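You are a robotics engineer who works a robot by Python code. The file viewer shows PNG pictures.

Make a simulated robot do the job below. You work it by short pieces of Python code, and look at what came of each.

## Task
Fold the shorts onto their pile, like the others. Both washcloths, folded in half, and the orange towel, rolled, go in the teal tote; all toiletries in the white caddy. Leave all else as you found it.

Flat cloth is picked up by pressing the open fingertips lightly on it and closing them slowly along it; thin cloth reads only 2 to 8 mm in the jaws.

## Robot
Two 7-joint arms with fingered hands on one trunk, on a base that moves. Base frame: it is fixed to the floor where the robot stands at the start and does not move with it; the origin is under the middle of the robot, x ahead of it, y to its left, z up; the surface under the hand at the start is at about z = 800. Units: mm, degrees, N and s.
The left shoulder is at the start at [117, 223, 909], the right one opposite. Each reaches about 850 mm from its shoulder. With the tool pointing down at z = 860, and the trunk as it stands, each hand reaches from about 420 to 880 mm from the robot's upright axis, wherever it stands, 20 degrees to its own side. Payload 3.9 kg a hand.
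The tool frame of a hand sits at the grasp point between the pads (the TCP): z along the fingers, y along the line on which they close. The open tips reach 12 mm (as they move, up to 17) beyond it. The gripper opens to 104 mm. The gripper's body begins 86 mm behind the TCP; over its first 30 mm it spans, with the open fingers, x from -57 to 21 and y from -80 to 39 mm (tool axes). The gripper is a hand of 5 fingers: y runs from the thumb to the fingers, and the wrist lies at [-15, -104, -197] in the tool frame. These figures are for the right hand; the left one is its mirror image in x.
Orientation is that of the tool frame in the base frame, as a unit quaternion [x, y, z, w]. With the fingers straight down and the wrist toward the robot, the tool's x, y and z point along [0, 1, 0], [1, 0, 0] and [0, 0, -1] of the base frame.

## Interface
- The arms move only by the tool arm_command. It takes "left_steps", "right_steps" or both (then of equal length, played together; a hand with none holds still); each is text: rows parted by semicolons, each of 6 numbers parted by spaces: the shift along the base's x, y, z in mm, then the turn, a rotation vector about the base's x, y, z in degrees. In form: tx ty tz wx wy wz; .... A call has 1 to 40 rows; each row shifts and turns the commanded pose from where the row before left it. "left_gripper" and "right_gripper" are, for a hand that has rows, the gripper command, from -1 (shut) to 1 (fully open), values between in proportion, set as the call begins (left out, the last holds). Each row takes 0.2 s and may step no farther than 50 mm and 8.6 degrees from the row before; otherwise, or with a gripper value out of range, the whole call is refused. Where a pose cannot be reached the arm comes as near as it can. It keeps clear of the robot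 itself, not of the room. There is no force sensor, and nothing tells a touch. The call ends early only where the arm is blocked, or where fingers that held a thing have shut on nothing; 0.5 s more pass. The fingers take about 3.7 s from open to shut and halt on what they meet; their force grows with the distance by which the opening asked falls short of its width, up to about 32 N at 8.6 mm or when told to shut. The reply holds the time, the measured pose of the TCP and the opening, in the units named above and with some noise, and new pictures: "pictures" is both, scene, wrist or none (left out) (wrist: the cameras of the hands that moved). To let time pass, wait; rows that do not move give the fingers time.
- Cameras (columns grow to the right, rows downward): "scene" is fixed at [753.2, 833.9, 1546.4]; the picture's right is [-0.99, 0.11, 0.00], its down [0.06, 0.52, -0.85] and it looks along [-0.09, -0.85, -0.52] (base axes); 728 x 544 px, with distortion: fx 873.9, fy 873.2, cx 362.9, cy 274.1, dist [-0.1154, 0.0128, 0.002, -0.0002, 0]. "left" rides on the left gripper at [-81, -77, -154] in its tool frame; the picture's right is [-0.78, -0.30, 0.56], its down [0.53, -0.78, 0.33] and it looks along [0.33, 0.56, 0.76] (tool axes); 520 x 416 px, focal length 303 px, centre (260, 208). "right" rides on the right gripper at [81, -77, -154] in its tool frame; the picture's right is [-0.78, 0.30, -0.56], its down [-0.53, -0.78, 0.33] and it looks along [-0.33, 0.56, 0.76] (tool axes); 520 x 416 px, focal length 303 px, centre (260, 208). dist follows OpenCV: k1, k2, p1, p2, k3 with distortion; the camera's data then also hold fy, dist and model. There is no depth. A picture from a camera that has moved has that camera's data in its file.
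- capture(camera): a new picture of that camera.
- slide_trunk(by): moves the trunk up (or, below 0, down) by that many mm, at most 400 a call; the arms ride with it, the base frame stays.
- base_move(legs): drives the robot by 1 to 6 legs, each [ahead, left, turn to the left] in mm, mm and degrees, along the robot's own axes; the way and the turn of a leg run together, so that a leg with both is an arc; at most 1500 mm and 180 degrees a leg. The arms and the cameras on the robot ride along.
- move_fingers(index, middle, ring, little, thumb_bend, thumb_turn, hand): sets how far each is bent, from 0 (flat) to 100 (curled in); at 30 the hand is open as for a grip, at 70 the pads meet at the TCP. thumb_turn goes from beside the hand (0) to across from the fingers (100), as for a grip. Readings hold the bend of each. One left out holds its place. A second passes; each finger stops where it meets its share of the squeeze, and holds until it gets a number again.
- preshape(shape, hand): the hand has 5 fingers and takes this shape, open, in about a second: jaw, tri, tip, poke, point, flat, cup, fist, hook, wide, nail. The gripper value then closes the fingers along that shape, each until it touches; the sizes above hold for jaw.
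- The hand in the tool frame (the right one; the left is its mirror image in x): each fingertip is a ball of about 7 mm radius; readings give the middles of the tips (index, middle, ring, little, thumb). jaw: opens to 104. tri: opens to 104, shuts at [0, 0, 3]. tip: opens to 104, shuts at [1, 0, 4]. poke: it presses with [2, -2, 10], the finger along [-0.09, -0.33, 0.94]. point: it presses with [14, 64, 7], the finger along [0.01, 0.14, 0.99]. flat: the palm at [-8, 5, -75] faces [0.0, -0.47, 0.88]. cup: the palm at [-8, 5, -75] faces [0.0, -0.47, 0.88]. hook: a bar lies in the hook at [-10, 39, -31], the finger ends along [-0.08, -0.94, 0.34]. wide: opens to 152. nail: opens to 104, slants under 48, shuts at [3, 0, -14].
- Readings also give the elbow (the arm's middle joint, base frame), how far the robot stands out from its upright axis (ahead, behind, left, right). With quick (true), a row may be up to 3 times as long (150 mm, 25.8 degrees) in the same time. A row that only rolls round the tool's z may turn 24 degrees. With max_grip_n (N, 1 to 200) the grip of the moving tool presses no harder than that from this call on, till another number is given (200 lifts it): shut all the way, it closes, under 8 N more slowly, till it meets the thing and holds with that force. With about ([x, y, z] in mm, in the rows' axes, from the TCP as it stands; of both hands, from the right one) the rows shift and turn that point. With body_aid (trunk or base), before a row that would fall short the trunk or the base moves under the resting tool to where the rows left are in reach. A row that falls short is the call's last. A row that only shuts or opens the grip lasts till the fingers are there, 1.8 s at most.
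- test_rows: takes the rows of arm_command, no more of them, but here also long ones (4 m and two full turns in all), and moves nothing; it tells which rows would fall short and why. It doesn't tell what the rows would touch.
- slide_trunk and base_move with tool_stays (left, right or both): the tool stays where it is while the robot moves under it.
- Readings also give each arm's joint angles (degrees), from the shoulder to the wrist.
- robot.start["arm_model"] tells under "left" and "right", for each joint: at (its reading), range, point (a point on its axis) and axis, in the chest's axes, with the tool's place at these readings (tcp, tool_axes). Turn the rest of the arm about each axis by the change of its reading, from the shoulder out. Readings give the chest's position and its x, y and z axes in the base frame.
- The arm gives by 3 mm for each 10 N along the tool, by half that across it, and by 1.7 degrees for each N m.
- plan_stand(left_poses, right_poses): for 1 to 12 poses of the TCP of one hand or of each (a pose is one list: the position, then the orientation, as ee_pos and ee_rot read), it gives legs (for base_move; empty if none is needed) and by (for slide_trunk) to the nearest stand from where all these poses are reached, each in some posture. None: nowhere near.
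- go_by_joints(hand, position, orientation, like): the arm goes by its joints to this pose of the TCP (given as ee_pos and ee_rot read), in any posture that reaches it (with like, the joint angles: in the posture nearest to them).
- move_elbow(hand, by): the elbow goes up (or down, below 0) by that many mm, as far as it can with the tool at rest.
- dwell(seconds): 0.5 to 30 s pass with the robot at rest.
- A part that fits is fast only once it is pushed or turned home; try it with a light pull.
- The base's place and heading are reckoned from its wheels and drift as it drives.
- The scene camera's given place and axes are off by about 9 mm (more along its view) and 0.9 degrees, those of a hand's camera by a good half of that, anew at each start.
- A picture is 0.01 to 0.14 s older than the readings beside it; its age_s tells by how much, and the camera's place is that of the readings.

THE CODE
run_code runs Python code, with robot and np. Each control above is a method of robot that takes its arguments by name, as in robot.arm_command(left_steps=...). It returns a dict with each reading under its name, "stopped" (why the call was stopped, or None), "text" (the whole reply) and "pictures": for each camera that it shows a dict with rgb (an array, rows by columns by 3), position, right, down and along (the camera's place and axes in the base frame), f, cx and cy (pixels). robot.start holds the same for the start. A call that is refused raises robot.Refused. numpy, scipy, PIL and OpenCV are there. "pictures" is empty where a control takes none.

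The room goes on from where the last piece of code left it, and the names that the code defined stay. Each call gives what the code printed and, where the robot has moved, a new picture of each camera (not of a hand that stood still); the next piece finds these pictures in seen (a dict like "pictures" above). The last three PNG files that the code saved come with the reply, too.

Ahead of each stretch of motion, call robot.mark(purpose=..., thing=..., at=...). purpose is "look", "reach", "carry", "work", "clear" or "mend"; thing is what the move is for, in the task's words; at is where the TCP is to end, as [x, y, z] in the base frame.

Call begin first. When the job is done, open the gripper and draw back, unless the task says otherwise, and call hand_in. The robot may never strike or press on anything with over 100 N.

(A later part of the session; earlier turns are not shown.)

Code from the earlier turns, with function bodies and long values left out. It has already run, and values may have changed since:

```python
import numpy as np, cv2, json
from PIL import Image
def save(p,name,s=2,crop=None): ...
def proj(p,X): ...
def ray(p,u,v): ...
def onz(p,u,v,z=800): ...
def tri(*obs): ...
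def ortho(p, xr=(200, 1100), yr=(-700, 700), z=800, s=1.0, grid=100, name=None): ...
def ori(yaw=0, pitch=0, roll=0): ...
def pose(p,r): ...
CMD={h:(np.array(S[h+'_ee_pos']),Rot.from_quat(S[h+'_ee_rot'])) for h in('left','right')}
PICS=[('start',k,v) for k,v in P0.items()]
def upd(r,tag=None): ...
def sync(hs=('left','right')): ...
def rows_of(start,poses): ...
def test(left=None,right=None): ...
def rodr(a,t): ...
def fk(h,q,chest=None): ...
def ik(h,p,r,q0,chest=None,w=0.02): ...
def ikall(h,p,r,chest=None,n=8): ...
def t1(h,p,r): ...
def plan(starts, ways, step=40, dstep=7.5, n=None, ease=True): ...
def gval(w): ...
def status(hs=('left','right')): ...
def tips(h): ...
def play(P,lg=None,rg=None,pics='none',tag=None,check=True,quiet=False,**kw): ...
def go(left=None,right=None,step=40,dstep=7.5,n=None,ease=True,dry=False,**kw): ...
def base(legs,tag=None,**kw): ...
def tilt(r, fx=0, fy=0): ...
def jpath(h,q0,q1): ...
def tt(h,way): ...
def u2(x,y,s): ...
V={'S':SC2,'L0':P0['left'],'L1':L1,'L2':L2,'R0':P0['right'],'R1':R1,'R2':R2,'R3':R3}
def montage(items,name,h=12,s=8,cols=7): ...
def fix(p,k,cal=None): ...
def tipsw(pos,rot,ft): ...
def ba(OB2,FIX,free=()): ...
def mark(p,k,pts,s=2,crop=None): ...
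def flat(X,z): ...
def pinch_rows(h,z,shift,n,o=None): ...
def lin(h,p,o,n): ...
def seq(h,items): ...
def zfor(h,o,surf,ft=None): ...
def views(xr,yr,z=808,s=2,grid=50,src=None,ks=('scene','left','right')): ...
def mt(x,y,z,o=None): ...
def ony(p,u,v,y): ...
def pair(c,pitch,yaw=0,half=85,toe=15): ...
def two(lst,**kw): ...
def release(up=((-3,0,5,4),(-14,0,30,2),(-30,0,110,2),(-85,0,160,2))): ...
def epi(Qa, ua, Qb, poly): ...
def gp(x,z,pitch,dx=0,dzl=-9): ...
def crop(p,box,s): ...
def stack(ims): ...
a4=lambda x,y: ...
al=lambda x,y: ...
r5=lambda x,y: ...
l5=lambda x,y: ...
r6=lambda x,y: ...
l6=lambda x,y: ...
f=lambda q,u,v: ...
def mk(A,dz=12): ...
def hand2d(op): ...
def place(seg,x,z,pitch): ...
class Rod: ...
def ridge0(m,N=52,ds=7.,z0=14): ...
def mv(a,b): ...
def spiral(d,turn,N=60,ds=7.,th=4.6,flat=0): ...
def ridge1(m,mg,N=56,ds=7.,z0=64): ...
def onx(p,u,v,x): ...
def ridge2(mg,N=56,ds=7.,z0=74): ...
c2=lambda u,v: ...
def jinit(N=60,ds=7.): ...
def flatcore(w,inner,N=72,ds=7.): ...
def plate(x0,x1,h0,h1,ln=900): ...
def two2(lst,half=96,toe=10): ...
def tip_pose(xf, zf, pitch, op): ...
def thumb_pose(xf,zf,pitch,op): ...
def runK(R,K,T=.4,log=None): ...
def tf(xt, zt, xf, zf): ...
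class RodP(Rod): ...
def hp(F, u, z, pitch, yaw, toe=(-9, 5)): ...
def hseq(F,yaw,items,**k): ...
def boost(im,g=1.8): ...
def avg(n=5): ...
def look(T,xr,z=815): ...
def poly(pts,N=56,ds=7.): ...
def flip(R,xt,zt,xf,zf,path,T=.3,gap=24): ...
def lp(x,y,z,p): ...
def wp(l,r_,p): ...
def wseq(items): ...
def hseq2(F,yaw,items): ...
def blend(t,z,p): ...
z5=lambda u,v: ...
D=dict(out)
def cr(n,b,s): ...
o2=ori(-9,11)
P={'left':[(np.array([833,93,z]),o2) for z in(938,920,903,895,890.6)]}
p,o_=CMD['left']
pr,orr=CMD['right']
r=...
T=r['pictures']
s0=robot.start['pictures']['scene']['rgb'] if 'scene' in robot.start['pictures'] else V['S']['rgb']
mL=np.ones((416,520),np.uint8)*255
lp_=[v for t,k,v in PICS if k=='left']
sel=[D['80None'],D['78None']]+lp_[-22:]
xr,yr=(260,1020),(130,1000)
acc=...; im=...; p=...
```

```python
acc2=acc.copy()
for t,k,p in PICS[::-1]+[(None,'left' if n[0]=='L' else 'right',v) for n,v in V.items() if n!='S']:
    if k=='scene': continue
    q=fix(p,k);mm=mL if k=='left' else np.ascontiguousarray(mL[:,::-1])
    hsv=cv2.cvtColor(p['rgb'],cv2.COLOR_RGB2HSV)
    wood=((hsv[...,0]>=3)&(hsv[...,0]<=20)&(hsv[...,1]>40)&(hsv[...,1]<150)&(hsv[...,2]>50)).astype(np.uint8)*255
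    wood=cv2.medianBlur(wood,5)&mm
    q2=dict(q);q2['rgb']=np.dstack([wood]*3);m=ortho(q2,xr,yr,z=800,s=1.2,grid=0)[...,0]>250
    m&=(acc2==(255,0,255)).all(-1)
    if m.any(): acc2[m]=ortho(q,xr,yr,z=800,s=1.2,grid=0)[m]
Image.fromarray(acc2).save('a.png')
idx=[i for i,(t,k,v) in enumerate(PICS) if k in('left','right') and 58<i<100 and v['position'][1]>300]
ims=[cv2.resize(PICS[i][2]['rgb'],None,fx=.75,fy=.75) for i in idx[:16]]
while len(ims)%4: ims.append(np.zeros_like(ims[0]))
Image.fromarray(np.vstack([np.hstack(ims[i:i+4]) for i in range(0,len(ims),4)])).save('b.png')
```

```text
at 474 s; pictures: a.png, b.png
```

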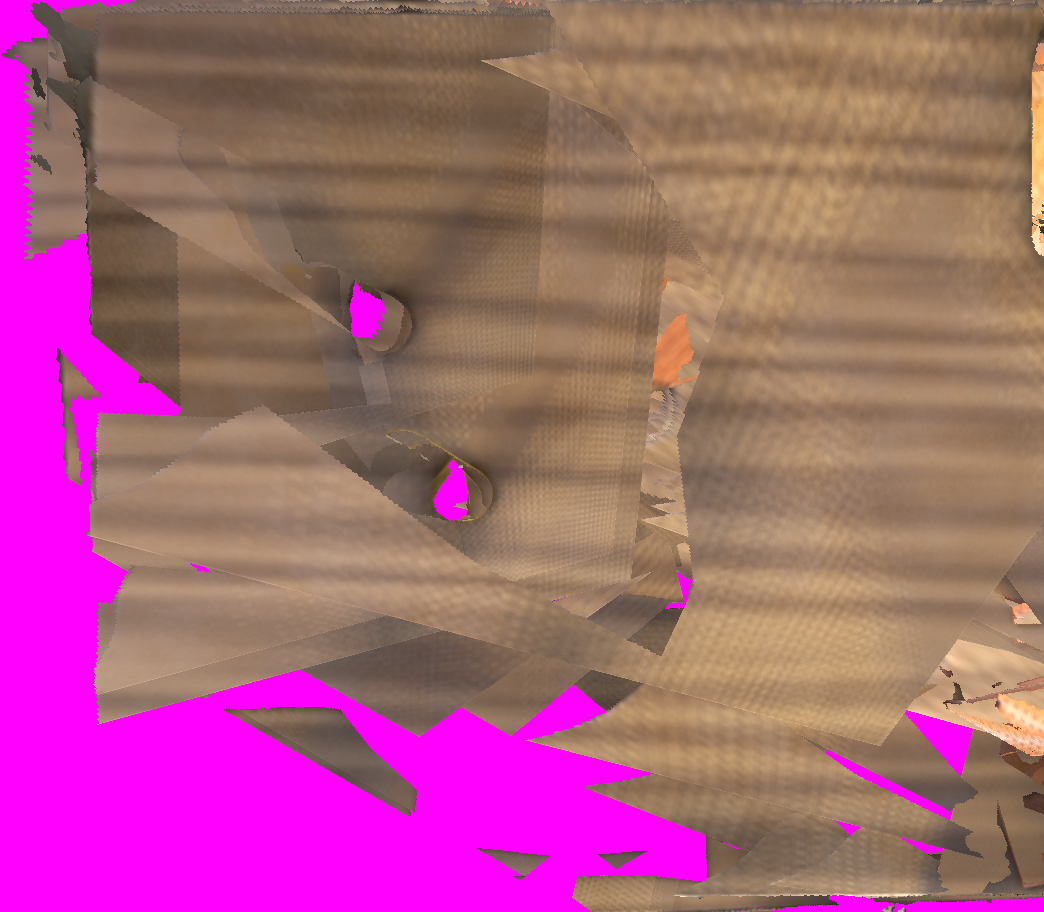

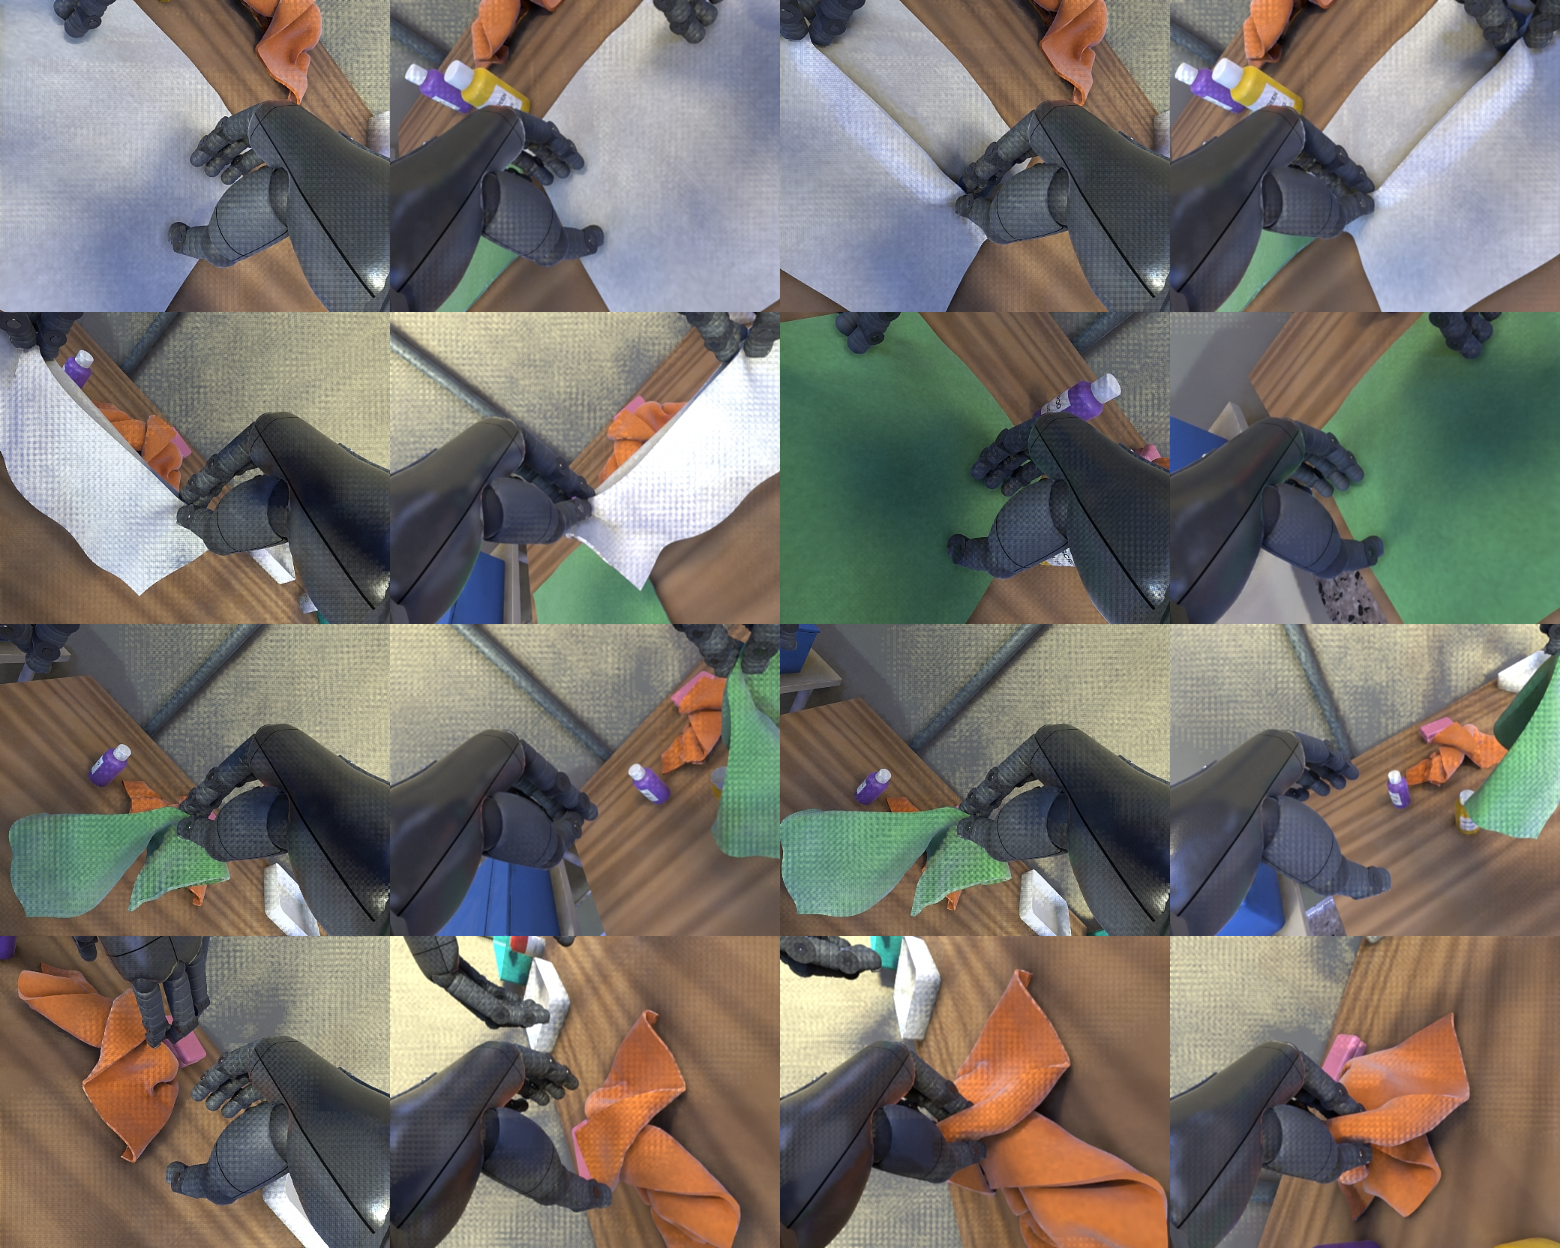

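Request:
hand_in()

```text
Handed in.
```

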